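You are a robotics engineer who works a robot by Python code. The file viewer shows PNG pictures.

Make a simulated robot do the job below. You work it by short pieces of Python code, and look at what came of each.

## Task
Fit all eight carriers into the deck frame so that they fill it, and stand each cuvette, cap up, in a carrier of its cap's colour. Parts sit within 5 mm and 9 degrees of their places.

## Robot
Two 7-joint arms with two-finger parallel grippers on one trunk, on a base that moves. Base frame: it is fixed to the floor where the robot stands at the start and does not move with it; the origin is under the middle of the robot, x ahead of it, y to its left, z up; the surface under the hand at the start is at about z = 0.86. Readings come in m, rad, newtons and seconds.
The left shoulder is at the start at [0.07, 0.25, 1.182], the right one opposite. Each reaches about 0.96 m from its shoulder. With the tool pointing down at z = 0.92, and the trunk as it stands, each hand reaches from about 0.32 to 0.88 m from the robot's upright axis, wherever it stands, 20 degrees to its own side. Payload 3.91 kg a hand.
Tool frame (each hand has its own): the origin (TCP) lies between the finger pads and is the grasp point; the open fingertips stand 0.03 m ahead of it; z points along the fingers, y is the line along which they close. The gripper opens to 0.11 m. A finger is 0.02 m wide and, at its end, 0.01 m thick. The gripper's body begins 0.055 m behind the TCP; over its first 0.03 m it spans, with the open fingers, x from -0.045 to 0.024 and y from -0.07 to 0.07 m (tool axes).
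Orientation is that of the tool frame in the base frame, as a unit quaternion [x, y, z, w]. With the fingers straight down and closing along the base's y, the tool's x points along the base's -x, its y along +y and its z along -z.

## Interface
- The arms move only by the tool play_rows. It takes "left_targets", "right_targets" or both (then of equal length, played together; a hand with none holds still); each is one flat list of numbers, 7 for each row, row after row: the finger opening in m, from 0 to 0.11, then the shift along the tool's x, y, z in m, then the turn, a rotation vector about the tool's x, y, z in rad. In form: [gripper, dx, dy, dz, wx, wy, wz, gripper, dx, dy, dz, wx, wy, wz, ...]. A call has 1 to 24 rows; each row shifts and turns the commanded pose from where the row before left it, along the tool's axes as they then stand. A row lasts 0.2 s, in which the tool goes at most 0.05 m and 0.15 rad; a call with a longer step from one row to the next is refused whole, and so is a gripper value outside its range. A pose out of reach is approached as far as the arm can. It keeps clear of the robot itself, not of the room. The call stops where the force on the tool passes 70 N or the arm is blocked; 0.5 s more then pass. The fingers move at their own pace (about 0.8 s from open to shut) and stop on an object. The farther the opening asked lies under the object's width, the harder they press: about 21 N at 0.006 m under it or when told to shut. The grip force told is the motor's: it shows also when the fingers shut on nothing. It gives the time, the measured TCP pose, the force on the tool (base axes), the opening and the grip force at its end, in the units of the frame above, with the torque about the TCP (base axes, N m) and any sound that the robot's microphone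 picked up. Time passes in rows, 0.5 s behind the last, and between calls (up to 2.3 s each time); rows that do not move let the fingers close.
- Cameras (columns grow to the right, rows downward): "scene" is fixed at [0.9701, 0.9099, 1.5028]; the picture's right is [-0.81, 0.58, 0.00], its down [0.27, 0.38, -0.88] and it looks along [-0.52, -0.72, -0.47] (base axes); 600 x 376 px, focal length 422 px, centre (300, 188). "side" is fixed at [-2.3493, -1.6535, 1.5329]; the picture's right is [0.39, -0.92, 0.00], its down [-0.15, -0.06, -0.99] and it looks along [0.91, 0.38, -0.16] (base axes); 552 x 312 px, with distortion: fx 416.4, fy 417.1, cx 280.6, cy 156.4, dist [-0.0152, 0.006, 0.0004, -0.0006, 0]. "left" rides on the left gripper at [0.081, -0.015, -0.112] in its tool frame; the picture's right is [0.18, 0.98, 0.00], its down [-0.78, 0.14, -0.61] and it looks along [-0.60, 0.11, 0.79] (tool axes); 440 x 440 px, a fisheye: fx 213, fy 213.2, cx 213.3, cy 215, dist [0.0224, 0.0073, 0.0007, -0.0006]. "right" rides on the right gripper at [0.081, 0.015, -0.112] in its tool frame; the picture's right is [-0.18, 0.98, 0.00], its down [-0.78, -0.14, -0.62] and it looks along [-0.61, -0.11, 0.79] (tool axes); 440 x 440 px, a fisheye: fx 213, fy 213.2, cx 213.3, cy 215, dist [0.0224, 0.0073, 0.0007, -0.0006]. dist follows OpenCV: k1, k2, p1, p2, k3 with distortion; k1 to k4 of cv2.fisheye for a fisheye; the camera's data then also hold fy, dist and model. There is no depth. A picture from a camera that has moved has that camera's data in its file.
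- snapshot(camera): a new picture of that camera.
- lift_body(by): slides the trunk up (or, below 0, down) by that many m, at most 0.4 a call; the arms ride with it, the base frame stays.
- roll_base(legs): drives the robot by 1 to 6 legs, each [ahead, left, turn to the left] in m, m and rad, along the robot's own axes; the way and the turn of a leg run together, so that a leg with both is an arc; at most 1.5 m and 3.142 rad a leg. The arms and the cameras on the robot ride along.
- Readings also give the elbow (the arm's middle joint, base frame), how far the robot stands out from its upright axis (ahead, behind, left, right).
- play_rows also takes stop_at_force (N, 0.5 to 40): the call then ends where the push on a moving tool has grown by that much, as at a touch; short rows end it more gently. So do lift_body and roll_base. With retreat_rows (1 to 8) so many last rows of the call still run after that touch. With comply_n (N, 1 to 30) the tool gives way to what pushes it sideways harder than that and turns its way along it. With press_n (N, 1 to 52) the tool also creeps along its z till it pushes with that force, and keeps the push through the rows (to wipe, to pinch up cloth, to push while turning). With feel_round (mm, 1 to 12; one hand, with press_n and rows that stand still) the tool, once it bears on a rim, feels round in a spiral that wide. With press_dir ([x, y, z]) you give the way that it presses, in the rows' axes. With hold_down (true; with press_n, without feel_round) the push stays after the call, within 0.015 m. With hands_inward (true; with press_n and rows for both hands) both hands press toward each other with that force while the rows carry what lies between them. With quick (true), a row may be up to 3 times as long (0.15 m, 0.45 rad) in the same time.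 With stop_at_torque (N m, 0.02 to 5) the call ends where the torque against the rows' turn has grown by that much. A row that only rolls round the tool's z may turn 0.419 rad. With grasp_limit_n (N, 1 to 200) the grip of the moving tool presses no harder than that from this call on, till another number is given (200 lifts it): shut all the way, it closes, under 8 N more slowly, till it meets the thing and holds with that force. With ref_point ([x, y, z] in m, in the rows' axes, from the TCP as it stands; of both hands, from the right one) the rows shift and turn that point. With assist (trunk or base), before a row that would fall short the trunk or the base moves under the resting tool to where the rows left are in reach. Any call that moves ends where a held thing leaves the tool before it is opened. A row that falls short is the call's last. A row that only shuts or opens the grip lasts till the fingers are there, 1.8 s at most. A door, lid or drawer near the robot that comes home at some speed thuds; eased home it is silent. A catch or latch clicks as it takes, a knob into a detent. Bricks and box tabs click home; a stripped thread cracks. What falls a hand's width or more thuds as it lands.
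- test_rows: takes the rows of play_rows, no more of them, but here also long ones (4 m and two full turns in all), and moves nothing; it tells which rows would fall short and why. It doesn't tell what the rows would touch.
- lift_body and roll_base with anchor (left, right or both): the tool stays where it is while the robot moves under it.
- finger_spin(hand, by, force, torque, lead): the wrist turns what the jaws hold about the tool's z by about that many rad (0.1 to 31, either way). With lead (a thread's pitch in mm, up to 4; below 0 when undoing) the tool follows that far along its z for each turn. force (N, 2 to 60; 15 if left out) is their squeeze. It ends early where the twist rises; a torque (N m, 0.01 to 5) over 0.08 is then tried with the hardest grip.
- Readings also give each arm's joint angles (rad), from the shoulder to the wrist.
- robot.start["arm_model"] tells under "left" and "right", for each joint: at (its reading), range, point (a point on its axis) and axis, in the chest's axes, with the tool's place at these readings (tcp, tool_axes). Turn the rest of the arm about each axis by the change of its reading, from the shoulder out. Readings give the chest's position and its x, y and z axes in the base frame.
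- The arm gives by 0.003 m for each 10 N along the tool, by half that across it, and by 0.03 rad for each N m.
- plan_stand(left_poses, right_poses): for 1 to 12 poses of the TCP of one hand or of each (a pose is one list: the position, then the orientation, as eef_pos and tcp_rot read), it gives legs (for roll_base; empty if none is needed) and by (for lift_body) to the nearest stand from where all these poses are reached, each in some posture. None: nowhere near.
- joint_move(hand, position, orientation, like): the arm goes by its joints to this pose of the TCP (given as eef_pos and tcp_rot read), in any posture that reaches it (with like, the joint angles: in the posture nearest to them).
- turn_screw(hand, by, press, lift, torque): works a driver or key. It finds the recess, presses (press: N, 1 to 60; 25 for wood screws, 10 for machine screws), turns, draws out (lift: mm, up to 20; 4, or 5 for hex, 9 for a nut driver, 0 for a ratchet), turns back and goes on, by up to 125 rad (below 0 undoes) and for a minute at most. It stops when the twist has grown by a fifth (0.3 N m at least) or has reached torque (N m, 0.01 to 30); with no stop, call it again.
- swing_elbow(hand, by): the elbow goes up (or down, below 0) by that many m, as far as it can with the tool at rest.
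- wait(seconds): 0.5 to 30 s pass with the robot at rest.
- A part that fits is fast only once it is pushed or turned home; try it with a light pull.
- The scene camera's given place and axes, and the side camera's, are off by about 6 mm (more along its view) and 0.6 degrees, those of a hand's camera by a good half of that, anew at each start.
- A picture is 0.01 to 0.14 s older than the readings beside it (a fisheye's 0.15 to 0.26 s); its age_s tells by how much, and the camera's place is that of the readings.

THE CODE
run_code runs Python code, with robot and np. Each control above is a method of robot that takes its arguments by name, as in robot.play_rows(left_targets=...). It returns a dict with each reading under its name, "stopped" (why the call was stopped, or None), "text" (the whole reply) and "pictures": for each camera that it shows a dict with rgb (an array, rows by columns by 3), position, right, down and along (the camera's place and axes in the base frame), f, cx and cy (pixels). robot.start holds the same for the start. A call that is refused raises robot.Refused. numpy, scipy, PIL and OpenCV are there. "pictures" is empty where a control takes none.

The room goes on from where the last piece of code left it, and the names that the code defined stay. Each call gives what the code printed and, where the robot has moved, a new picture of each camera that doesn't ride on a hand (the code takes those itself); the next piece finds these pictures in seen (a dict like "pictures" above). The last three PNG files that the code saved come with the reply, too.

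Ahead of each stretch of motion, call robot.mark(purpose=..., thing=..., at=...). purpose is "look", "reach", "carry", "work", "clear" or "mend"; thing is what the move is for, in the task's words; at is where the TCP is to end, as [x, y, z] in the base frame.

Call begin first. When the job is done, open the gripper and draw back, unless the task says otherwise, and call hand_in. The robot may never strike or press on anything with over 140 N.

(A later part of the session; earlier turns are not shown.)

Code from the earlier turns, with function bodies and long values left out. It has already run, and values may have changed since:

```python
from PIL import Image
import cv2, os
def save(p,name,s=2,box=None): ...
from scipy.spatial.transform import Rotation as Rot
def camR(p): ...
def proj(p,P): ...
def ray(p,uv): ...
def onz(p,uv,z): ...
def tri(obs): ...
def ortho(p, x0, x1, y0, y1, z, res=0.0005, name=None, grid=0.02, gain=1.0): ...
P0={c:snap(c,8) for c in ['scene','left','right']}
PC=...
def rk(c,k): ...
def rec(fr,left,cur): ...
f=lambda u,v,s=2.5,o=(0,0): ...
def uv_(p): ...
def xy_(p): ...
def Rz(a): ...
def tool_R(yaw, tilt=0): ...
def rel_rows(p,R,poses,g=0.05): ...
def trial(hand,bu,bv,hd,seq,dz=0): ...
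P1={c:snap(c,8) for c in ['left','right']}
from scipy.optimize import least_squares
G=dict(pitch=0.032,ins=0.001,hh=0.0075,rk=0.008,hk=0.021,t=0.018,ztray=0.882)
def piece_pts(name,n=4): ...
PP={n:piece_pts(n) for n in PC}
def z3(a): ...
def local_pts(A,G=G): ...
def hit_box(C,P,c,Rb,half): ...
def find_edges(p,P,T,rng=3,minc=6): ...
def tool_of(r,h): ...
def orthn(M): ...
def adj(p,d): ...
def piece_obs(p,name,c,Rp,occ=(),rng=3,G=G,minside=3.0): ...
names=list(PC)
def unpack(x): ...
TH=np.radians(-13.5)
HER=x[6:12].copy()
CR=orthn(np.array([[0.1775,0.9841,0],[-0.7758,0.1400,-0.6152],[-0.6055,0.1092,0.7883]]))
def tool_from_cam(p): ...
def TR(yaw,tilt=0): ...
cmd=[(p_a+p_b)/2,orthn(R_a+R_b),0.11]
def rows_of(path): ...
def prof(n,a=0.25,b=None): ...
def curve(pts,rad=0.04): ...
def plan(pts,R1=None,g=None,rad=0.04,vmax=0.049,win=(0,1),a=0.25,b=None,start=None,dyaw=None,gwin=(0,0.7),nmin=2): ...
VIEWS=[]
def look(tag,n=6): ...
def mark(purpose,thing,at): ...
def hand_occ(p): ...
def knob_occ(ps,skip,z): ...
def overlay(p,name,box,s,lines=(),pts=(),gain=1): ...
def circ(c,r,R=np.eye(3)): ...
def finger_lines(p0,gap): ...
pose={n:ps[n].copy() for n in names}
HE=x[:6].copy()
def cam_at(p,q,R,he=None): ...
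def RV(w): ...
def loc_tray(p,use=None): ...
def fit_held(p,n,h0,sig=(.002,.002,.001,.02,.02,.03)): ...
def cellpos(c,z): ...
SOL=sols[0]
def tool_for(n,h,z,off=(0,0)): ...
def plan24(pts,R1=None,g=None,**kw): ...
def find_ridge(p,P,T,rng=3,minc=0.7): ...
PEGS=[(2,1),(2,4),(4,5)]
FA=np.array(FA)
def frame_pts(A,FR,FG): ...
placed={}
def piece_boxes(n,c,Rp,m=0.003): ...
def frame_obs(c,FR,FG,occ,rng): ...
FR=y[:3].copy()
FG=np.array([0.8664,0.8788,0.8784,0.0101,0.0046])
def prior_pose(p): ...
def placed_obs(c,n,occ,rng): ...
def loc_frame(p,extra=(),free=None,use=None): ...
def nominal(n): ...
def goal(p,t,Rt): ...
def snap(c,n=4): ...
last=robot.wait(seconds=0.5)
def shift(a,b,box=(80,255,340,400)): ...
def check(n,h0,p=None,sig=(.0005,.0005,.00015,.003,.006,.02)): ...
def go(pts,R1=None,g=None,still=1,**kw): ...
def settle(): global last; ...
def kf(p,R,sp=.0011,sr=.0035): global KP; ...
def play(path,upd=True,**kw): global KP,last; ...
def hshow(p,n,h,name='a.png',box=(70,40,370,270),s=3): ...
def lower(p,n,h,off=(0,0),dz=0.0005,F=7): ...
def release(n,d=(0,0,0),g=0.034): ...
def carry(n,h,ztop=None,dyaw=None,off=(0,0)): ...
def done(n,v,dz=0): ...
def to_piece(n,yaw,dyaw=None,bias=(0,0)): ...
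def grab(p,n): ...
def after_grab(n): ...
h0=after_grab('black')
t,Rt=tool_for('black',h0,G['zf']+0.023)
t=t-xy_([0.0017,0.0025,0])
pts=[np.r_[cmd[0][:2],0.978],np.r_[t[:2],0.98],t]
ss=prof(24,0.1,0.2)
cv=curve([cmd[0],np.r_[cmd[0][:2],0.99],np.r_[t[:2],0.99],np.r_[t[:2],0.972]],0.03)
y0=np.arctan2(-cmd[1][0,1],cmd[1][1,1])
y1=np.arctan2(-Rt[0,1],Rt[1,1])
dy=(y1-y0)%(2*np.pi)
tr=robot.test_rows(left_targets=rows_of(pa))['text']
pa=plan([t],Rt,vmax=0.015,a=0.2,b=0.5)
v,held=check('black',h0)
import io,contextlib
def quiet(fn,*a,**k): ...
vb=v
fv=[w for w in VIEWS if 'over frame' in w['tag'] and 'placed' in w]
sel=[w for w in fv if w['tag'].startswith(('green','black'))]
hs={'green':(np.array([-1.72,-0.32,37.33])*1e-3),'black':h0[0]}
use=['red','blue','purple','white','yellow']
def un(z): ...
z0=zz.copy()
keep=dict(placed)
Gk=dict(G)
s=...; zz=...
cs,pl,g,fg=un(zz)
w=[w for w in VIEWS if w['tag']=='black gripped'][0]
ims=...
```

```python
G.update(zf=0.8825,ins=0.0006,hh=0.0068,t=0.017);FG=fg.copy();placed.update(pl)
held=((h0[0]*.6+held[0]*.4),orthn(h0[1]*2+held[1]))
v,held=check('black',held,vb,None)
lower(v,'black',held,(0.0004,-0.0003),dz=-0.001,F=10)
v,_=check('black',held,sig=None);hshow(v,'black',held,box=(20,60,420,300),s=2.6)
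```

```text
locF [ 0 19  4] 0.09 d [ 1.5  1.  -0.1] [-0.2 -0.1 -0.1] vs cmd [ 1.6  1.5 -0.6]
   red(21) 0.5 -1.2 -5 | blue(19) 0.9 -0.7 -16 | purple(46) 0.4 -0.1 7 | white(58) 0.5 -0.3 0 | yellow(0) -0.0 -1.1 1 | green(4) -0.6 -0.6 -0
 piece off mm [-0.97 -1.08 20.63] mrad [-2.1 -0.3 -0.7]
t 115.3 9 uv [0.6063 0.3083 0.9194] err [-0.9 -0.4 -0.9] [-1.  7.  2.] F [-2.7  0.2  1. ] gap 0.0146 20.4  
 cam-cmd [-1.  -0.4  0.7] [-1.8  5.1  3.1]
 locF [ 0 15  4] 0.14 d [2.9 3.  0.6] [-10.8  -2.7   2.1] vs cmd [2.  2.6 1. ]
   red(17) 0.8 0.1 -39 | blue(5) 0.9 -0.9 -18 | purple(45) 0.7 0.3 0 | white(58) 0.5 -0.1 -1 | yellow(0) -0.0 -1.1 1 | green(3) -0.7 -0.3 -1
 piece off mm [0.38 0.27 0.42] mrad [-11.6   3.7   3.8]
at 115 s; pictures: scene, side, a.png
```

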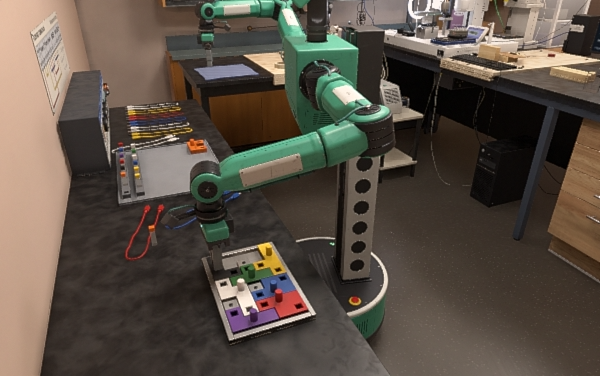

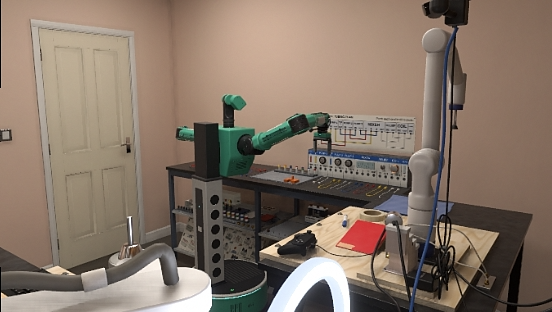

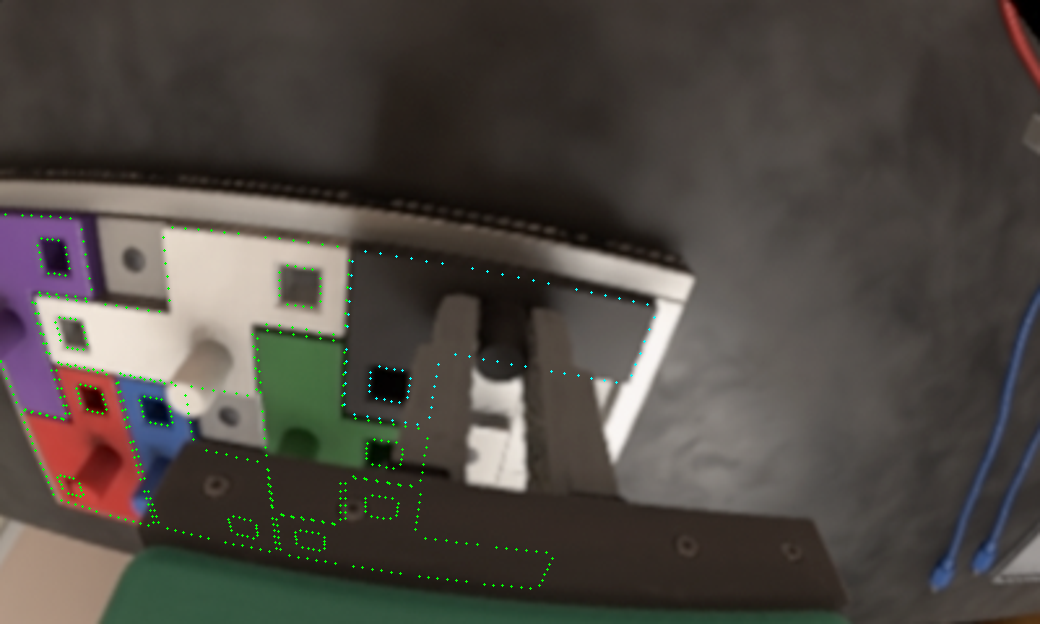

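```python
release('black carrier');placed['black']=nominal('black')+np.r_[xy_([0.0008,-0.0002]),0]
v=to_piece('orange',180,dyaw=0,bias=(0.003,-0.0005));save(v,'c.png',1.5)
assert np.linalg.norm(v['q'][:2]-pose['orange'][:2])<0.008
grab(v,'orange');h0=after_grab('orange')
assert 0.013<last['left_finger_gap']<0.017
carry('orange',h0,dyaw=-90)
v,held=check('orange',h0);hshow(v,'orange',held)
```

```text
t 115.9 1 uv [0.6077 0.3084 0.9189] err [ 0.8 -0.1 -1.1] [-6. -3.  1.] F [-1.4  0.   0. ] gap 0.0339 0.0  
t 121.2 23 uv [ 0.5286 -0.4875  0.9505] err [-0.2  0.2  0.5] [4. 0. 2.] F [0.1 0.1 0.1] gap 0.0399 0.1  
 cam-cmd [ 0.3  0.6 -1.2] [5.5 0.5 0.7]
 loc 39 0.08 d [-1.7 -0.8  1.5] [0.  0.  0.1] vs cmd [-1.5 -0.3  0.7]
t 123.1 6 uv [ 0.5339 -0.4884  0.9164] err [-0.9 -0.2 -1.4] [6. 1. 2.] F [ 0.1 -0.   0.1] gap 0.0148 21.0  
 cam-cmd [-0.9 -0.4 -0.3] [5.9 4.  1.4]
 held 33 0.12 c [ 0.35 -0.33 36.1 ] change [ 1.8 -0.  -0.3  0.3 -0.2 -7.9]
t 128.6 23 uv [0.5431 0.2802 0.9404] err [ 0.8  1.4 -0.7] [-2.  1.  1.] F [ 0.5  0.4 -0.1] gap 0.0148 20.7  
 cam-cmd [ 2.4 -0.   0.1] [-0.7  1.7  1.5]
 held 33 0.11 c [ 0.45 -0.66 36.03] change [ 0.1 -0.3 -0.1  0.  -2.   1.9]
 locF [ 0  0 13] 0.04 d [-1.   2.3  0.4] [-0.1 -0.   0.4] vs cmd [0.8 2.5 0.4]
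   red(0) 0.6 -1.4 -5 | blue(0) 1.0 -0.8 -17 | purple(0) 0.5 -0.2 7 | white(0) 0.7 -0.3 2 | yellow(17) -0.1 -1.2 5 | green(4) -0.4 0.6 1 | black(16) 0.6 -0.7 -2
 piece off mm [ 1.49  2.7  22.53] mrad [ 0.2  1.6 -0. ]
at 129 s; pictures: scene, side, c.png, b.png, a.png
```

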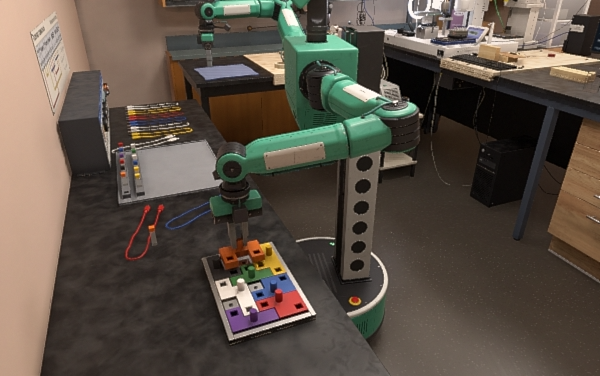

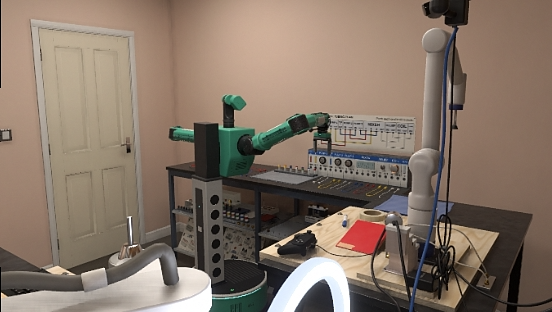

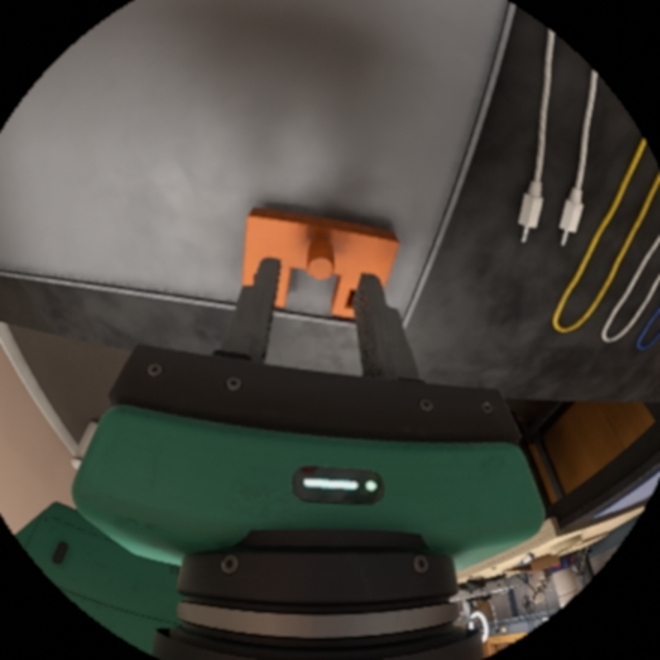

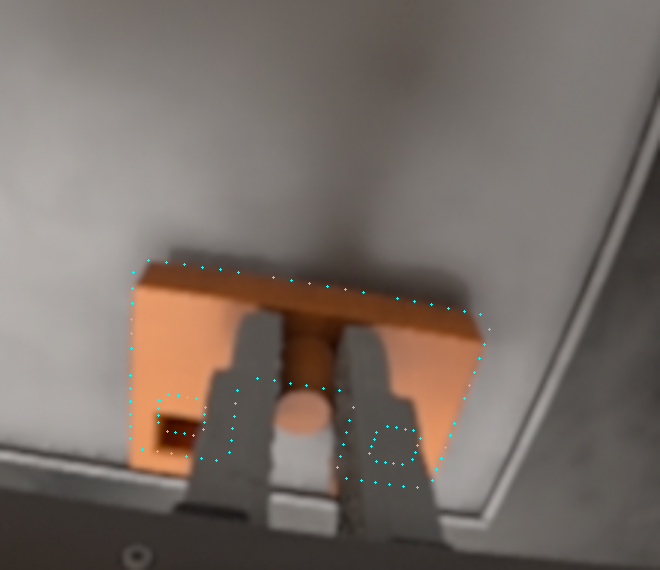

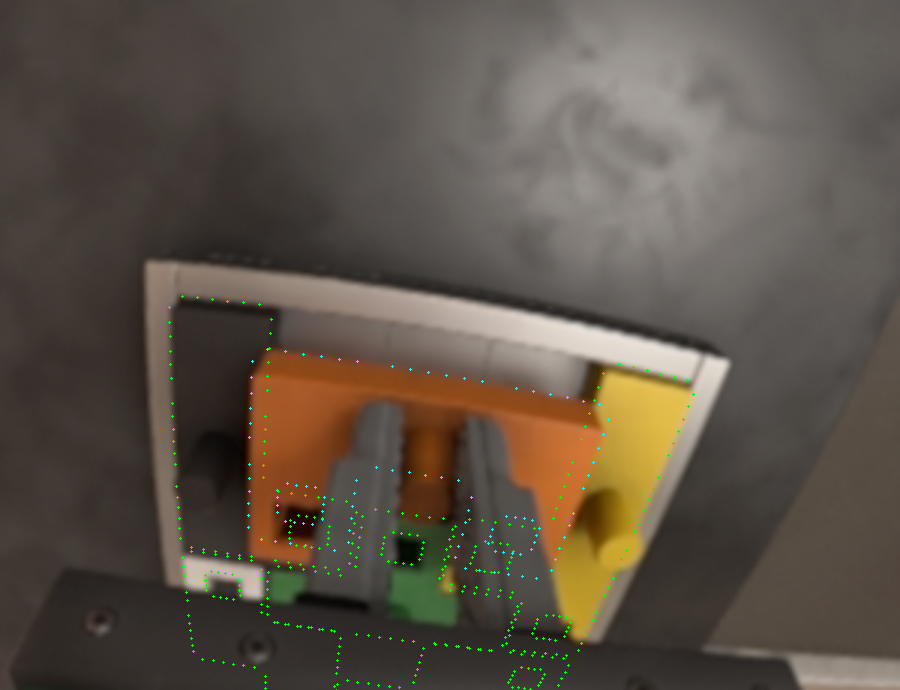

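```python
w=[w for w in VIEWS if w['tag']=='orange gripped'][0]
h0=fit_held(w,'orange',(np.array([-0.007,-0.0003,0.0366]),h0[1]),sig=(.003,.0003,.0008,.002,.002,.03))
v,held=check('orange',h0,v)
c=cam_at(v,v['q'],v['R'])
def rect(hx,hy,z,n=30): 
    return np.array([np.r_[FR[:2],z]+Rz(FR[2])@[a,b,0] for a,b in [(s*hx,y) for s in(1,-1) for y in np.linspace(-hy,hy,n)]+[(y,s*hy) for s in(1,-1) for y in np.linspace(-hx,hx,n)]])
def hshow(p,n,h,name='a.png',box=(70,40,370,270),s=3):
    c=cam_at(p,p['q'],p['R'])
    pts=[(local_pts(PP[n])@(p['R']@h[1]).T+p['q']+p['R']@h[0],'cyan'),(rect(.08+FG[3],.128+FG[3],FG[2]),'red')]
    for m,z in p['placed'].items(): pts+=[(local_pts(PP[m])@Rz(z[2]).T+np.r_[z[:2],G['zf']],'lime'),(circ(np.r_[z[:2],G['zf']+0.0235],.007),'blue')]
    overlay(c,name,box,s,[],pts,gain=1.4)
hshow(v,'orange',held,box=(110,110,325,265),s=5.5)
```

```text
held 27 0.07 c [-7.54 -0.26 36.09] change [-0.5  0.  -0.5  0.1 -0.   5.4]
 held 27 0.1 c [-6.51 -0.59 36.  ] change [ 1.  -0.3 -0.1 -0.1 -1.  -2.4]
 locF [ 2  0 13] 0.06 d [-0.8  2.3  0.4] [-0.1  0.1  0.9] vs cmd [1.  2.6 0.4]
   red(0) 0.6 -1.4 -5 | blue(0) 1.0 -0.8 -17 | purple(0) 0.5 -0.2 7 | white(0) 0.7 -0.3 2 | yellow(18) 0.0 -1.2 5 | green(4) -0.4 0.6 1 | black(18) 0.7 -0.7 -0
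 piece off mm [ 1.6   9.68 22.56] mrad [-0.7  1.9 -0.7]
at 129 s; pictures: a.png
```

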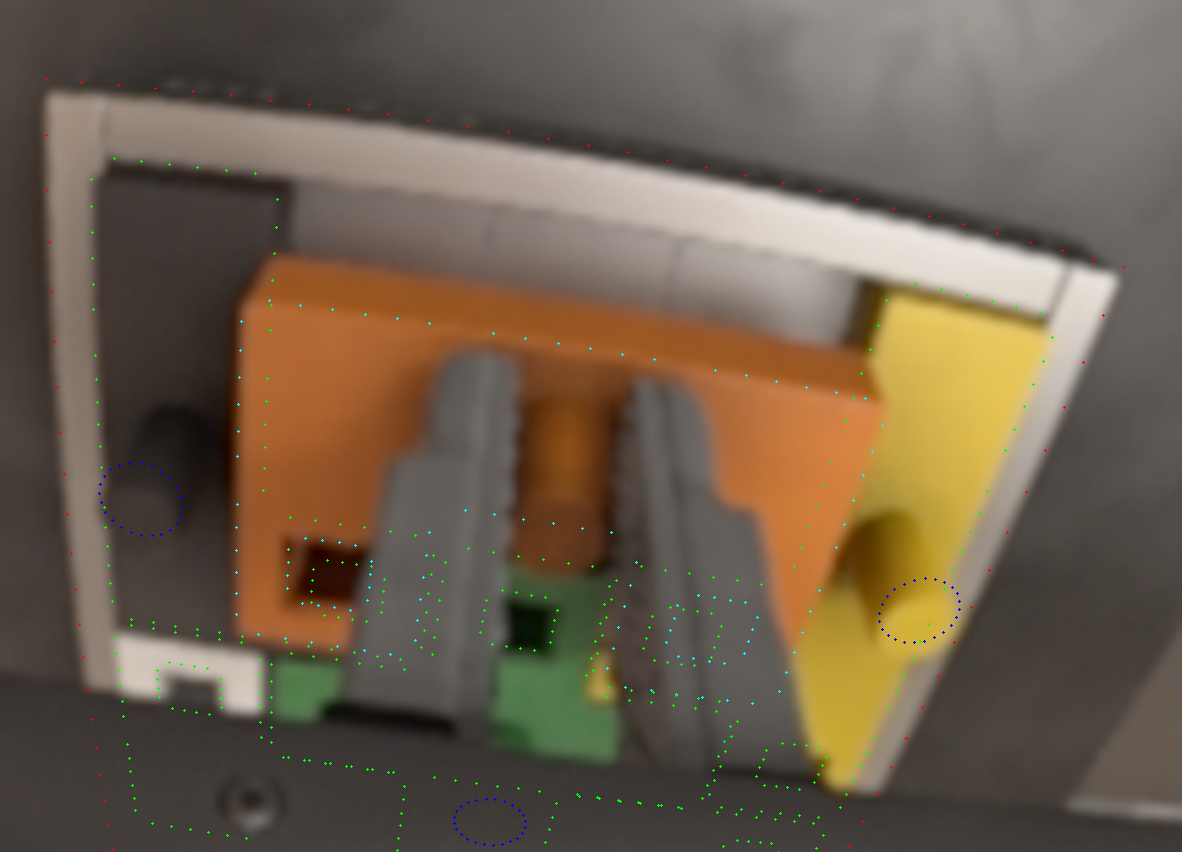

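```python
def frame_obs(c,FR,FG,occ,rng):
    P=frame_pts(FA,FR,FG);T=z3(FA[:,6:8])@Rz(FR[2]).T;C=c['position'];k=FA[:,8]==0
    e,n,ok,w=find_edges(c,P,T,rng);e[k],n[k],ok[k],_=find_ridge(c,P[k],T[k],rng)
    Rf=Rz(FR[2]);zc=(FG[0]+FG[1])/2;hz=(FG[1]-FG[0])/2+.001
    own=[(np.r_[FR[:2],zc]+Rf@[(i-2)*.032,(j-3.5)*.032,0],Rf,np.array([.02,.02,hz])) for i,j in PEGS]
    own+=[(np.r_[FR[:2],zc]+Rf@[s*.086,0,0],Rf,np.array([.009,.14,hz])) for s in(1,-1)]+[(np.r_[FR[:2],zc]+Rf@[0,s*.134,0],Rf,np.array([.09,.009,hz])) for s in(1,-1)]
    for o in own: ok&=~(k&hit_box(C,P,*o))
    for o in occ: ok&=~hit_box(C,P,*o)
    ok&=~((FA[:,8]==2)&(w<20))
    return FA[ok],e[ok],n[ok]
def placed_obs(c,n,occ,rng):
    pz=placed[n];c0=np.r_[pz[:2],G['zf']]
    A2,e,nn=piece_obs(c,n,c0,Rz(pz[2]),occ=occ+knob_occ(placed,n,G['zf']),rng=rng)
    k,o=SOL[n];taken={(rk(cc,SOL[m][0])[0]+SOL[m][1][0],rk(cc,SOL[m][0])[1]+SOL[m][1][1]) for m in placed for cc in PC[m][0]}
    fac=((c['position']-(local_pts(A2)@Rz(pz[2]).T+c0))*(z3(A2[:,8:10])@Rz(pz[2]).T)).sum(1)>0
    keep=np.array([a[10]==1 or (not f_ and tuple(int(round(w)) for w in np.add(rk(a[:2]+.5*a[8:10],k),o)) not in taken) for a,f_ in zip(A2,fac)],bool)
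    return A2[keep],e[keep],nn[keep]
held=((h0[0]+held[0])/2,orthn(h0[1]+held[1]))
v,held=check('orange',held,v,None)
t,Rt=goal(v,*tool_for('orange',held,G['zf']+0.020,(0.0003,-0.0002)))
pa=plan([t],Rt,vmax=0.005);play(pa+pa[-1:]*2)
v,held=check('orange',held,None,None)
hshow(v,'orange',held,box=(110,110,325,265),s=5)
```

```text
locF [ 0  0 31] 0.03 d [-1.   0.3  0.4] [-0.   0.  -0.1] vs cmd [0.8 0.6 0.5]
   red(0) 0.6 -1.4 -5 | blue(0) 1.0 -0.8 -17 | purple(0) 0.5 -0.2 7 | white(0) 0.7 -0.3 2 | yellow(12) -0.1 -1.1 3 | green(4) -0.4 0.2 3 | black(11) 0.6 -0.2 -1
 piece off mm [ 1.29  8.24 22.58] mrad [-1.1  1.7 -2.8]
t 130.0 4 uv [0.5428 0.2715 0.9377] err [ 1.2  0.8 -0.3] [-3.  3. -0.] F [-0.1  0.2 -0.5] gap 0.0148 20.9  
 cam-cmd [ 0.5 -0.8  0.5] [0.5 2.4 0.9]
 locF [ 0  0 30] 0.03 d [-0.5  1.2  0.8] [ 0.   0.2 -0.9] vs cmd [0.1 0.7 1.1]
   red(0) 0.6 -1.4 -5 | blue(0) 1.0 -0.8 -17 | purple(0) 0.5 -0.2 7 | white(0) 0.7 -0.3 2 | yellow(9) -0.1 -1.1 2 | green(0) -0.7 0.2 0 | black(10) 0.6 -0.2 0
 piece off mm [-0.08  0.14 20.46] mrad [ 0.1  1.6 -2.2]
at 130 s; pictures: scene, side, a.png
```

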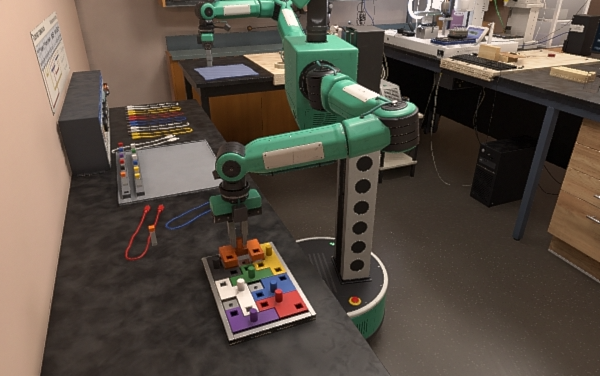

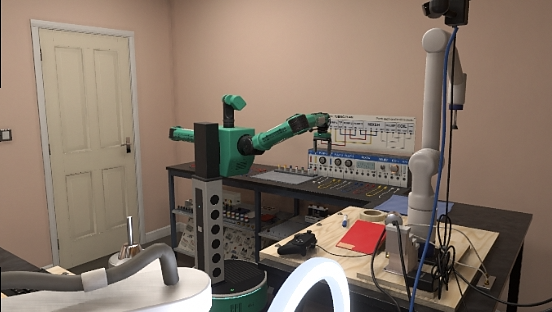

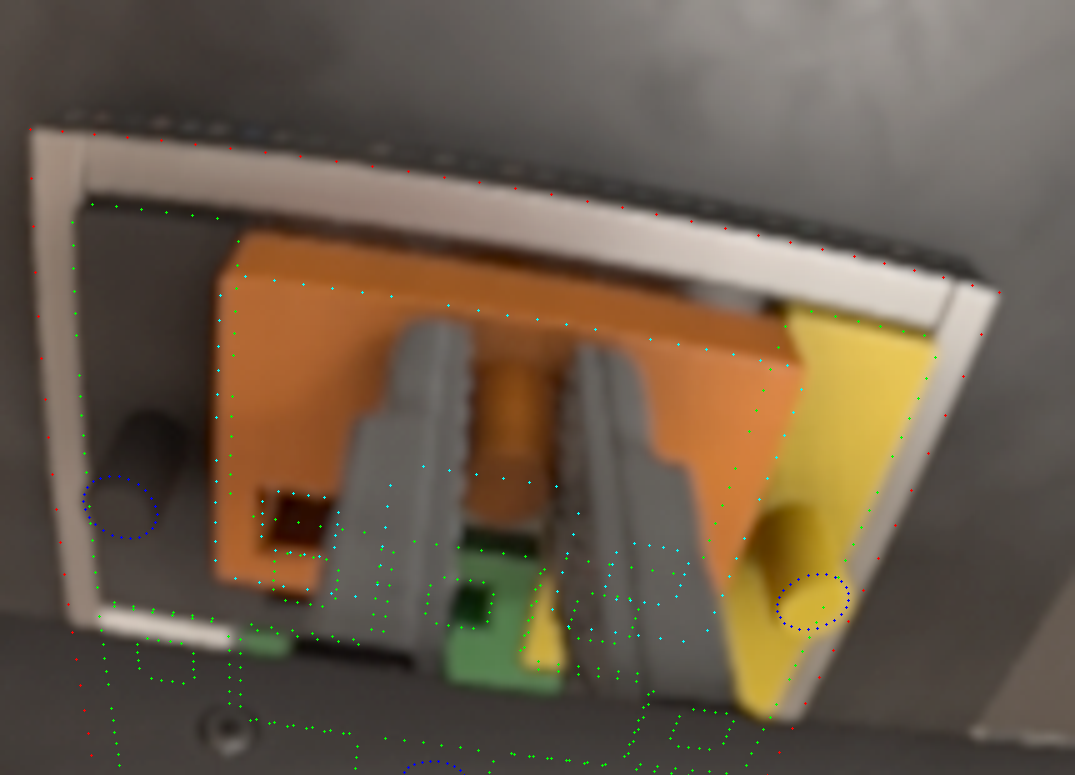

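```python
placed.update(v['placed'])
lower(v,'orange',held,(0.0002,-0.0004),dz=-0.001,F=10)
v,_=check('orange',held,sig=None);hshow(v,'orange',held,box=(100,110,335,265),s=4)
```

```text
t 132.0 9 uv [0.5424 0.2718 0.9193] err [0.1 1.5 2.9] [-1.  5. -2.] F [-0.6 -0.1  1.9] gap 0.0148 21.2  
 cam-cmd [ 0.5 -0.   1.7] [-0.9  2.7 -1.4]
 locF [ 0  0 28] 0.02 d [-0.9  0.6 -0.2] [-0.   0.1 -0.5] vs cmd [-0.4  0.9  1.6]
   red(0) 0.6 -1.4 -5 | blue(0) 1.0 -0.8 -17 | purple(0) 0.5 -0.2 7 | white(0) 0.7 -0.3 2 | yellow(9) -0.3 -1.1 3 | green(0) -0.7 0.2 0 | black(10) 0.6 -0.2 -0
 piece off mm [-0.3   0.07  0.3 ] mrad [-0.5  1.9 -2.3]
at 132 s; pictures: scene, side, a.png
```

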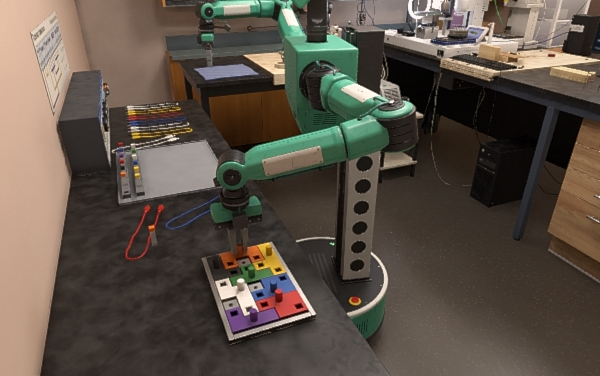

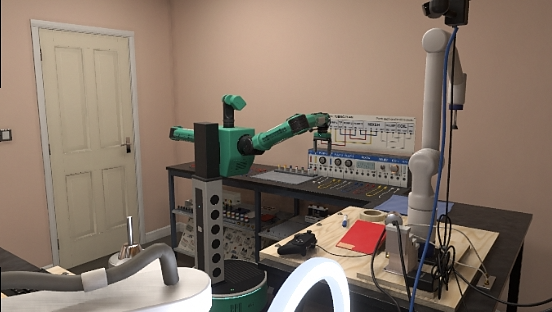

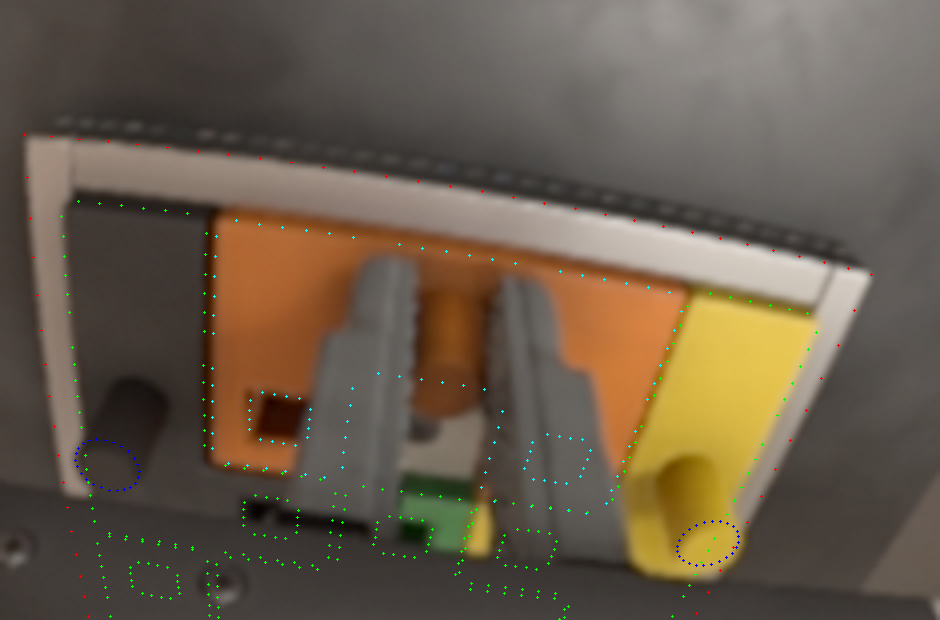

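```python
placed['orange']=nominal('orange')+np.r_[xy_(v['off'][:2]),0]
dh=np.array([0.002,0.0003,0]);HE[3:]+=CR@dh
sh=xy_([-0.0003,-0.002])-xy_([0.0002,0.0005]);FR[:2]+=sh
for n in placed: placed[n][:2]+=sh
VW={w['tag']:w for w in VIEWS}
CU={}
for i,c_ in enumerate(['yellow','yellow','blue','white','green','white']): CU['F%d'%i]=dict(col=c_,p=np.r_[xy_([0.7475,-0.2085-0.056*i]),0.9235],yaw=TH)
for i,c_ in enumerate(['orange','black','red','purple','blue','red']): CU['R%d'%i]=dict(col=c_,p=np.r_[xy_([0.7895,-0.2365-0.056*i]),0.9235],yaw=TH)
CU['L']=dict(col='orange',p=np.r_[xy_([0.7335,0.116]),0.917],yaw=TH)
CG=dict(cw=0.0068,ch=0.012,bw=0.00625,L=0.055)
def box_lines(c,R,hw,z0,z1,col):
    k=[(1,1),(1,-1),(-1,-1),(-1,1),(1,1)]
    return [([c+R@[a*hw,b*hw,z] for a,b in k],col) for z in(z0,z1)]+[([c+R@[a*hw,b*hw,z] for z in(z0,z1)],col) for a,b in k[:4]]
def cuv_lines(c,R): return box_lines(c,R,CG['cw'],0,-CG['ch'],'cyan')+box_lines(c,R,CG['bw'],-CG['ch'],-CG['L'],'magenta')
def virt(p,at,size=0.08,px=300,gain=1.3,lines=(),pts=(),asp=1.0):
    """upright pinhole view toward a point"""
    C=p['position'];d=at-C;D=np.linalg.norm(d);d/=D;r=np.cross(d,[0,0,1.]);r/=np.linalg.norm(r);dn=np.cross(d,r);W=int(px*asp)
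    q=dict(position=C,right=r,down=dn,along=d,f=px*D/size,cx=W/2,cy=px/2)
    U,V_=np.meshgrid(np.arange(W),np.arange(px));m=proj(p,C+ray(q,np.stack([U,V_],-1))).astype(np.float32)
    q['rgb']=cv2.remap(p['rgb'],m[...,0],m[...,1],cv2.INTER_CUBIC)
    return np.array(overlay(q,None,(0,0,W,px),1,lines,pts,gain)),q
rows=[]
for tg,ks in [('blue hover',['F5','F4','F2','F1']),('white hover',['F4','F3','F2','R2']),('black hover',['F5','F4','F3','L'])]:
    c=cam_at(VW[tg],*prior_pose(VW[tg]))
    rows.append(np.concatenate([virt(c,CU[k]['p']-[0,0,0.022],0.07,340,lines=cuv_lines(CU[k]['p'],Rz(TH)),asp=.8)[0] for k in ks],1))
Image.fromarray(np.concatenate(rows)).save('a.png')
```

```text
at 132 s; pictures: a.png
```

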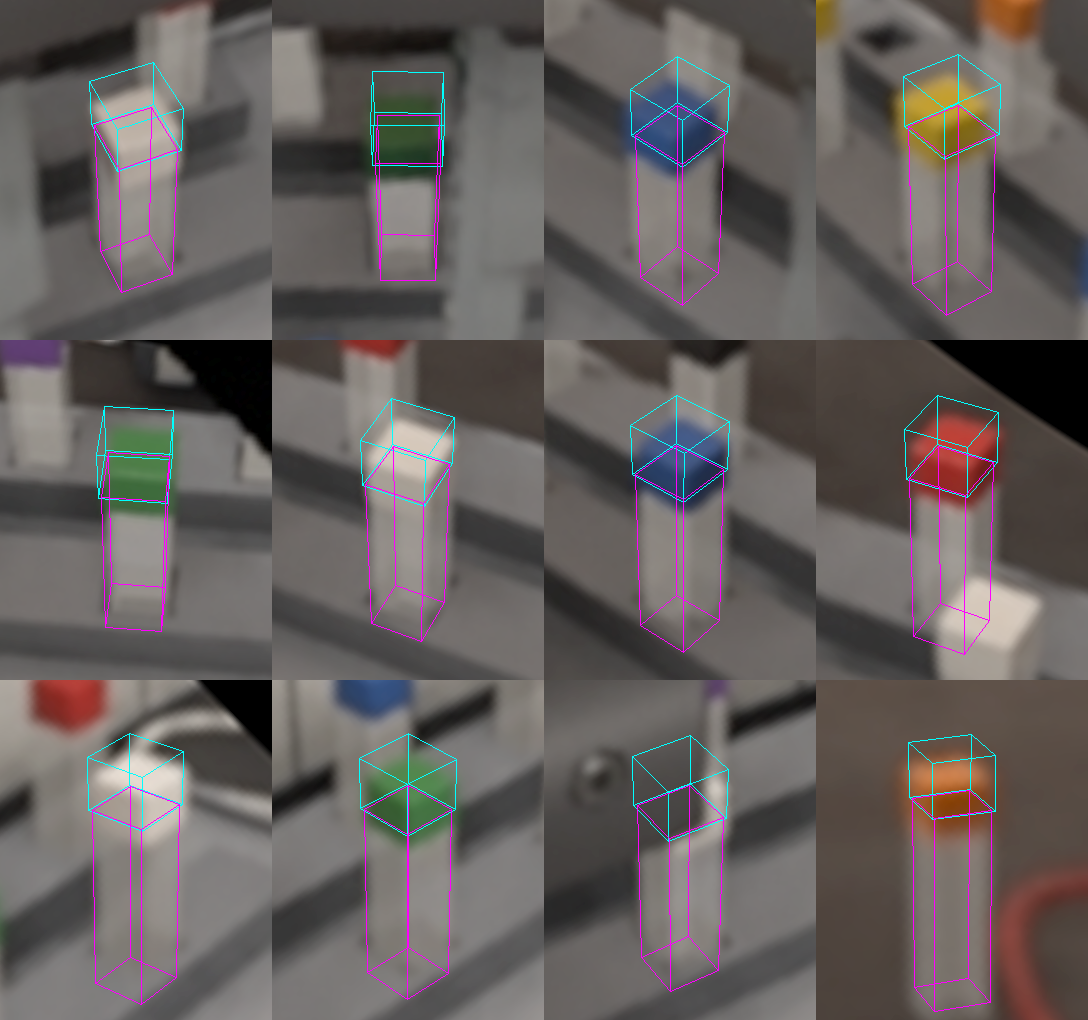

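```python
def cuv_model():
    out=[]  # a,b (x half width), zcap frac, zbody frac, tangent(3), n1(3), n2(3), kind
    for d in [(1,0),(-1,0),(0,1),(0,-1)]:
        t=(-d[1],d[0]);cn=(d[0]+t[0],d[1]+t[1])
        for s_ in (-.55,0,.55):
            a,b=d[0]+s_*t[0],d[1]+s_*t[1]
            out+=[[a,b,0,0,*t,0,*d,0,0,0,1,0],[a,b,1,0,*t,0,*d,0,0,0,-1,0],[a,b,0,1,*t,0,*d,0,0,0,-1,2]]
        for s_ in (.3,.5,.7): out.append([*cn,s_,0,0,0,1,*d,0,*t,0,0])
        for s_ in np.linspace(.32,.94,10): out.append([*cn,0,s_,0,0,1,*d,0,*t,0,1])
    return np.array(out,float)
CM=cuv_model()
def cuv_pts(A,c,R,g=CG):
    hw=np.where(A[:,13]==0,g['cw'],g['bw'])
    return np.c_[A[:,0]*hw,A[:,1]*hw,-A[:,2]*g['ch']-A[:,3]*g['L']]@R.T+c
def cuv_obs(p,c,R,occ,rng,g=CG,maxfrac=0.62,minc=4):
    P=cuv_pts(CM,c,R,g);C=p['position']
    f1=((C-P)*(CM[:,7:10]@R.T)).sum(1)>0;f2=((C-P)*(CM[:,10:13]@R.T)).sum(1)>0
    e,n,ok,w=find_edges(p,P,CM[:,4:7]@R.T,rng,minc);ok&=(f1!=f2)&(CM[:,3]<=maxfrac)
    ok&=~((CM[:,13]>0)&hit_box(C,P,c-R[:,2]*g['ch']/2,R,np.array([g['cw']+.0003]*2+[g['ch']/2+.001])))
    for o in occ: ok&=~hit_box(C,P,*o)
    return CM[ok],e[ok],n[ok]
def cu_occ(skip): return [(CU[k]['p']-[0,0,.02],Rz(CU[k]['yaw']),np.array([.008,.008,.022])) for k in CU if k!=skip]
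for k in CU: CU[k]['p'][2]-=0.0048
CG.update(ch=0.009,L=0.052,cw=0.007)
ks=list(CU);vs=[VW[t_] for t_ in ['blue hover','blue gripped','white hover','white gripped','black hover','black gripped','purple hover']]+[P1['left'],P0['left']]
zz=np.r_[np.zeros(6*len(vs)),np.concatenate([np.r_[CU[k]['p'][:2],TH] for k in ks]),0.9187,0.9125,CG['cw'],CG['ch'],CG['bw']];z0=zz.copy();o=6*len(vs)
def un(z):
    cs=[]
    for i,w in enumerate(vs):
        q,R=prior_pose(w);cs.append(cam_at(w,q+z[6*i:6*i+3],RV(z[6*i+3:6*i+6])@R))
    return cs,{k:(np.r_[z[o+3*j:o+3*j+2],z[-4] if k=='L' else z[-5]],Rz(z[o+3*j+2])) for j,k in enumerate(ks)},dict(CG,cw=z[-3],ch=z[-2],bw=z[-1])
for it in range(4):
    cs,pc,g=un(zz)
    OB=[(i,k,*cuv_obs(cs[i],*pc[k],hand_occ(dict(w,gap=w.get('gap',.11)))+cu_occ(k),2.5 if it<2 else 1.5,g)) for i,w in enumerate(vs) for k in ks]
    OB=[b for b in OB if len(b[2])>6]
    def rs(z):
        cs,pc,g=un(z)
        return np.r_[np.concatenate([((proj(cs[i],cuv_pts(A,*pc[k],g))-e)*nn).sum(1)/.4 for i,k,A,e,nn in OB]),z[:o]/.001,(z-z0)[o:]/np.r_[np.tile([.01,.01,.2],len(ks)),[.01]*5]]
    s=least_squares(rs,zz,loss='soft_l1',x_scale=.001,max_nfev=12);zz=s.x
cs,pc,g=un(zz);print(np.median(abs(s.fun))*.4,g)
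for j,k in enumerate(ks):
    CU[k]['p']=pc[k][0];CU[k]['yaw']=zz[o+3*j+2];print(k,CU[k]['col'],uv_(pc[k][0]),round(np.degrees(CU[k]['yaw']-TH),1),sum(len(b[2]) for b in OB if b[1]==k))
CG.update(g)
rows=[np.concatenate([virt(cs[i],CU[k]['p']-[0,0,0.024],0.075,400,lines=cuv_lines(*pc[k]) if ln else [],asp=.55)[0] for i,k in [(0,'F5'),(1,'F2'),(3,'F4'),(6,'L'),(8,'L')]],1) for ln in (0,1)]
Image.fromarray(np.concatenate(rows)).save('a.png')
c=cam_at(VW['black over frame'],*prior_pose(VW['black over frame']));print(proj(c,CU['L']['p']-[0,0,.05]))
# panel
c=cs[0]
print('panel foot',uv_(onz(c,f(60,440,2),0.862)),uv_(onz(cs[4],f(150,487,2),0.862)))
print('knob',uv_(tri([(cs[0],f(110,608,2)),(cam_at(VW['red hover'],*prior_pose(VW['red hover'])),f(135,822))])[0]))
Rc=adj(P1['right'],HER)
print('top corner',uv_(tri([(cs[4],f(148,775,2)),(Rc,f(1055,675))])[0]),'knob',uv_(tri([(cs[0],f(118,606,2)),(Rc,f(932,664))])[0]))
```

```text
0.1521029352342246 {'cw': np.float64(0.006402514094832081), 'ch': np.float64(0.011086006727810882), 'bw': np.float64(0.0061500774066262165), 'L': 0.052}
F0 yellow [ 0.7467 -0.2091  0.9202] 3.7 111
F1 yellow [ 0.7465 -0.2648  0.9202] 3.9 73
F2 blue [ 0.7465 -0.3209  0.9202] -1.7 101
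F3 white [ 0.746  -0.3768  0.9202] -1.9 101
F4 green [ 0.7459 -0.4327  0.9202] -1.2 97
F5 white [ 0.7456 -0.4884  0.9202] 1.0 89
R0 orange [ 0.7887 -0.237   0.9202] 4.6 39
R1 black [ 0.7889 -0.2929  0.9202] -1.4 58
R2 red [ 0.7888 -0.3487  0.9202] -0.6 81
R3 purple [ 0.7881 -0.4049  0.9202] -2.1 67
R4 blue [ 0.7872 -0.4609  0.9202] 0.5 28
R5 red [ 0.7874 -0.5165  0.9202] 0.9 61
L orange [0.7331 0.1165 0.9117] 3.0 140
[421.5916 111.4587]
panel foot [ 0.8407 -0.6945  0.862 ] [ 0.8314 -0.4514  0.862 ]
knob [ 0.9898 -0.7282  0.9336]
top corner [ 0.8769 -0.396   1.0491] knob [ 0.824  -0.5579  0.9853]
at 132 s; pictures: a.png
```

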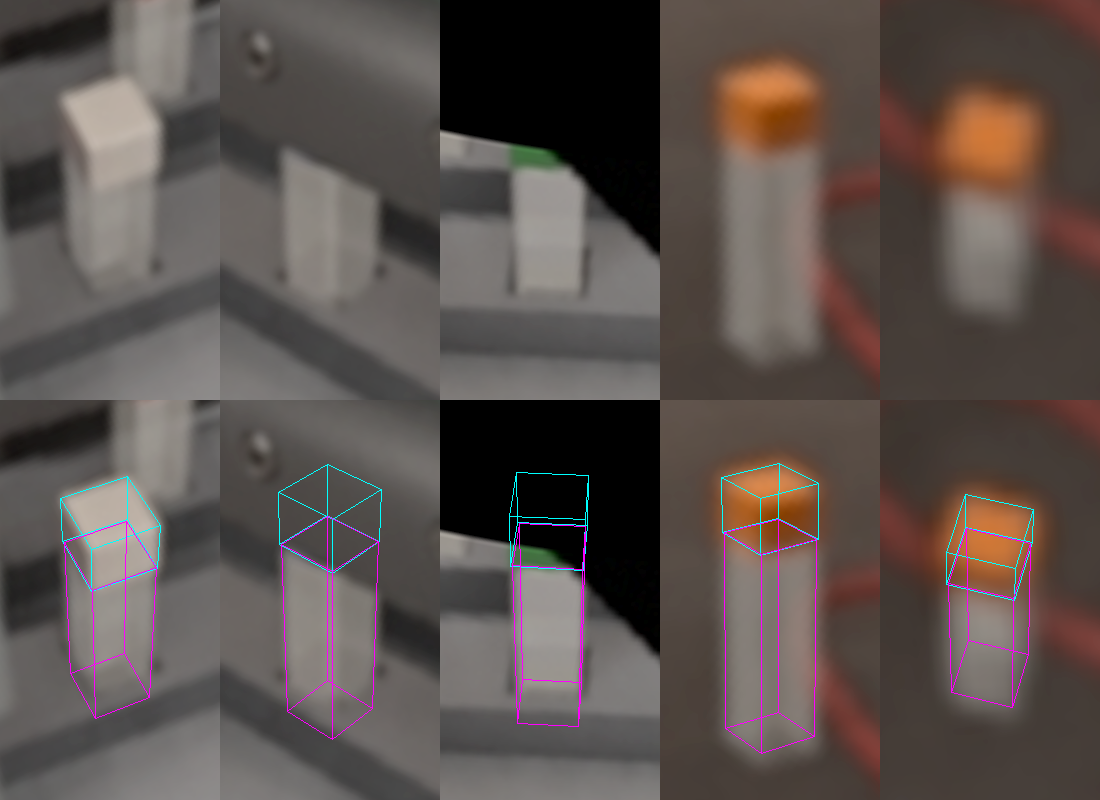

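```python
def local_pts(A,G=G): return np.c_[A[:,0:2]*G['pitch']+A[:,2:4]*G['ins']+A[:,4:6]*G['hh'],-A[:,10]*G.get('hd',0)]
sel=[('red hover',['orange','red','green','white']),('blue hover',['blue','white','black','purple']),('purple hover',['purple','white','yellow','green']),('white hover',['white','green','orange']),('green hover',['green','orange'])]
zz=np.r_[np.zeros(6*len(sel)),np.concatenate([pose[n]+np.r_[xy_([-0.0025,0.0003]),0] for n in names]),G['ztray'],G['ins'],G['hh'],0.0];z0=zz.copy();o=6*len(sel)
def un(z):
    cs=[]
    for i,(t_,_) in enumerate(sel):
        q,R=prior_pose(VW[t_]);cs.append(cam_at(VW[t_],q+z[6*i:6*i+3],RV(z[6*i+3:6*i+6])@R))
    return cs,{n:z[o+3*j:o+3*j+3] for j,n in enumerate(names)},dict(G,ztray=z[-4],ins=z[-3],hh=z[-2],hd=z[-1])
for it in range(4):
    cs,pl,g=un(zz)
    OB=[(i,n,*piece_obs(cs[i],n,np.r_[pl[n][:2],g['ztray']],Rz(pl[n][2]),hand_occ(VW[t_])+knob_occ(pl,n,g['ztray']),3 if it<2 else 1.8,g)) for i,(t_,ns) in enumerate(sel) for n in ns]
    def rs(z):
        cs,pl,g=un(z)
        return np.r_[np.concatenate([((proj(cs[i],local_pts(A,g)@Rz(pl[n][2]).T+np.r_[pl[n][:2],g['ztray']])-e)*nn).sum(1)/.35 for i,n,A,e,nn in OB]),z[:o]/.001,(z-z0)[o:]/.02]
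    s=least_squares(rs,zz,loss='soft_l1',x_scale=.001,max_nfev=15);zz=s.x
cs,pl,g=un(zz);print(np.median(abs(s.fun))*.35,g);print(np.array([np.r_[uv_(a[:3]),uv_(a[3:])] for a in zz[:o].reshape(-1,6)])*1e3)
```

```text
0.13770159028166118 {'pitch': 0.032, 'ins': np.float64(0.0006037318794264667), 'hh': np.float64(0.006872790062745696), 'rk': 0.007, 'hk': 0.023, 't': 0.017, 'ztray': np.float64(0.8809742475255349), 'zf': 0.8825, 'hd': np.float64(0.0008966630859371915)}
[[-0.1317  0.3169 -0.5044 -0.459   0.177  -1.7505]
 [ 0.4566 -1.3306  0.5107  0.9056 -0.2464 -0.3542]
 [-0.8654 -0.6464 -0.0598  2.0176  1.1621  0.5114]
 [-0.0506  1.4388 -0.2884 -2.0694  1.4418  1.0064]
 [ 0.3416  0.1513  0.3537 -0.8     0.1161  0.0724]]
at 132 s; pictures: none, as the robot has not moved
```

```python
G.update(hd=0.0009,hh=0.00687);CG.update(L=0.0545,bw=0.0062,cw=0.0064,ch=0.0108)
for k in CU:
    if k!='L': CU[k]['yaw']=TH;CU[k]['p'][2]=0.920
TIP=np.array([0,0,0.0337])
def tip_of(q,R): return q+R@TIP
def yaw_of(R): return np.arctan2(-R[0,1],R[1,1])
def travel(tip1,R1,g,ztr,ndown,still=2):
    """level flight at fingertip height ztr, then straight down to tip1"""
    p0,Ra=tip_of(cmd[0],cmd[1]),cmd[1]
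    dy=(yaw_of(R1)-yaw_of(Ra)+np.pi)%(2*np.pi)-np.pi;w=Rot.from_matrix((Rz(dy)@Ra).T@R1).as_rotvec()
    for ramp in (3.5,3,2.5,2,1.6):
        for n in range(6,40):
            ss=prof(n,ramp/n,ramp/n);kk=prof(n,1.2/n,2/n);pa=[]
            zs=list(p0[2]+(ztr-p0[2])*np.minimum(1,np.arange(1,n+1)/2))+list(ztr+(tip1[2]-ztr)*prof(ndown,0.2,0.6))
            for i,z in enumerate(zs):
                s_,k=(ss[i],kk[i]) if i<n else (1,1);R=Rz(dy*k)@Ra@RV(w*k)
                pa.append((np.r_[p0[:2]+(tip1-p0)[:2]*s_,z]-R@TIP,R,cmd[2] if i<3 else g))
            full=[tuple(cmd)]+pa
            if all(np.linalg.norm(B[0]-A[0])<=.0499 and Rot.from_matrix(A[1].T@B[1]).magnitude()<=0.149 for A,B in zip(full,full[1:])): break
        if len(pa)+(still if ramp>2 else 0)<=24: break
    assert n<=24,n
    tr=robot.test_rows(left_targets=rows_of(pa[:n]))['text'];assert 'every row' in tr,tr
    if len(pa)+still<=24: play(pa+pa[-1:]*still)
    elif len(pa)<=24: play(pa);settle()
    else: play(pa[:n]);play(pa[n:]+pa[-1:]*still)
def fit_cuv(p,c0,R0_,sig,occ,cam,maxfrac=0.62,rngs=(4,3,2,1.5)):
    d=np.zeros(6)
    for rng in rngs:
        A,e,nn=cuv_obs(cam,c0+d[:3],RV(d[3:])@R0_,occ,rng,maxfrac=maxfrac)
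        s=least_squares(lambda d:np.r_[((proj(cam,cuv_pts(A,c0+d[:3],RV(d[3:])@R0_))-e)*nn).sum(1)/.4,d/np.array(sig)],d,loss='soft_l1',x_scale=.001);d=s.x
    return d,np.bincount(A[:,13].astype(int),minlength=3),round(np.median(abs(s.fun))*.4,2)
def measure_cuv(p,k):
    q,R=prior_pose(p);cam=cam_at(p,q,R);ims=[];out={}
    near=sorted(CU,key=lambda m:np.linalg.norm(CU[m]['p']-CU[k]['p']))[:3]
    for m in near:
        if np.linalg.norm(CU[m]['p']-CU[k]['p'])>0.13: continue
        d,n,e=fit_cuv(p,CU[m]['p'],Rz(CU[m]['yaw']),[.003,.003,.0004,.003,.003,.05],tight_occ(p)+cu_occ(m),cam)
        print('  ',m,'seen off',np.round(uv_(d[:3])*1e3,1),'yaw',round(np.degrees(d[5]),1),n,e);out[m]=d
        ims.append(virt(cam,CU[m]['p']-[0,0,.012],0.075,330,lines=cuv_lines(CU[m]['p']+d[:3],RV(d[3:])@Rz(CU[m]['yaw'])),asp=.8)[0])
    Image.fromarray(np.concatenate(ims,1)).save('c.png')
    p['q'],p['R']=q,R;p['cap']=CU[k]['p']+out[k][:3];p['cyaw']=CU[k]['yaw']+out[k][5]
    print('  cap - tip',np.round(uv_(p['cap']-tip_of(q,R))*1e3,1))
def tight_occ(p,tool=None):
    q,R=tool or prior_pose(p);g=p['gap']/2
    o=[(q+R@np.array([0,s*(g+0.006),-0.012]),R,np.array([.0115,.0072,.047])) for s in (1,-1)]
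    o+=[(q+R@np.array([0,s*(g+0.009),-0.024]),R,np.array([.0115,.009,.036])) for s in (1,-1)]
    return o+[(q+R@np.array([-0.03,0,-0.075]),R,np.array([.057,.075,.024]))]
def to_cuv(k,yaw=0,tilt=0):
    R1=tool_R(CU[k]['yaw']+np.radians(yaw),np.radians(tilt))
    mark('reach',CU[k]['col']+'-capped cuvette',CU[k]['p']-[0,0,.014]-R1@TIP)
    travel(CU[k]['p']+[0,0,0.014],R1,0.032,0.948,1)
    p=look(k+' hover');measure_cuv(p,k);return p
def let_go(thing,g,ztip=0.94):
    up=ztip-tip_of(cmd[0],cmd[1])[2]
    mark('clear',thing,cmd[0]+[0,0,up])
    play([(cmd[0],cmd[1],g)]+[(cmd[0]+[0,0,up*s_],cmd[1],g) for s_ in prof(3,0.5,0.2)])
let_go('orange carrier',0.026)
v=to_cuv('F3');save(v,'a.png',2)
```

```text
t 133.5 4 uv [0.5414 0.2706 0.9726] err [-1.  -0.1 -1.1] [-3. -5. -0.] F [ 0.1  0.2 -0.6] gap 0.0263 0.0  
t 138.6 21 uv [ 0.7455 -0.3776  0.9667] err [-0.5 -0.8 -1. ] [2. 0. 1.] F [-0.1 -0.2 -0.3] gap 0.0322 0.0  
 cam-cmd [-1.  -1.  -1.1] [3.8 1.3 3.2]
   F3 seen off [-1.2 -0.   0.2] yaw 0.9 [18  8  0] 0.31
   R3 seen off [0. 0. 0.] yaw 0.0 [0 0 0] 0.0
   R2 seen off [-1.2 -0.4 -0. ] yaw -2.0 [7 5 0] 0.14
  cap - tip [ -0.2   1.  -12.3]
at 139 s; pictures: scene, side, c.png, a.png
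```

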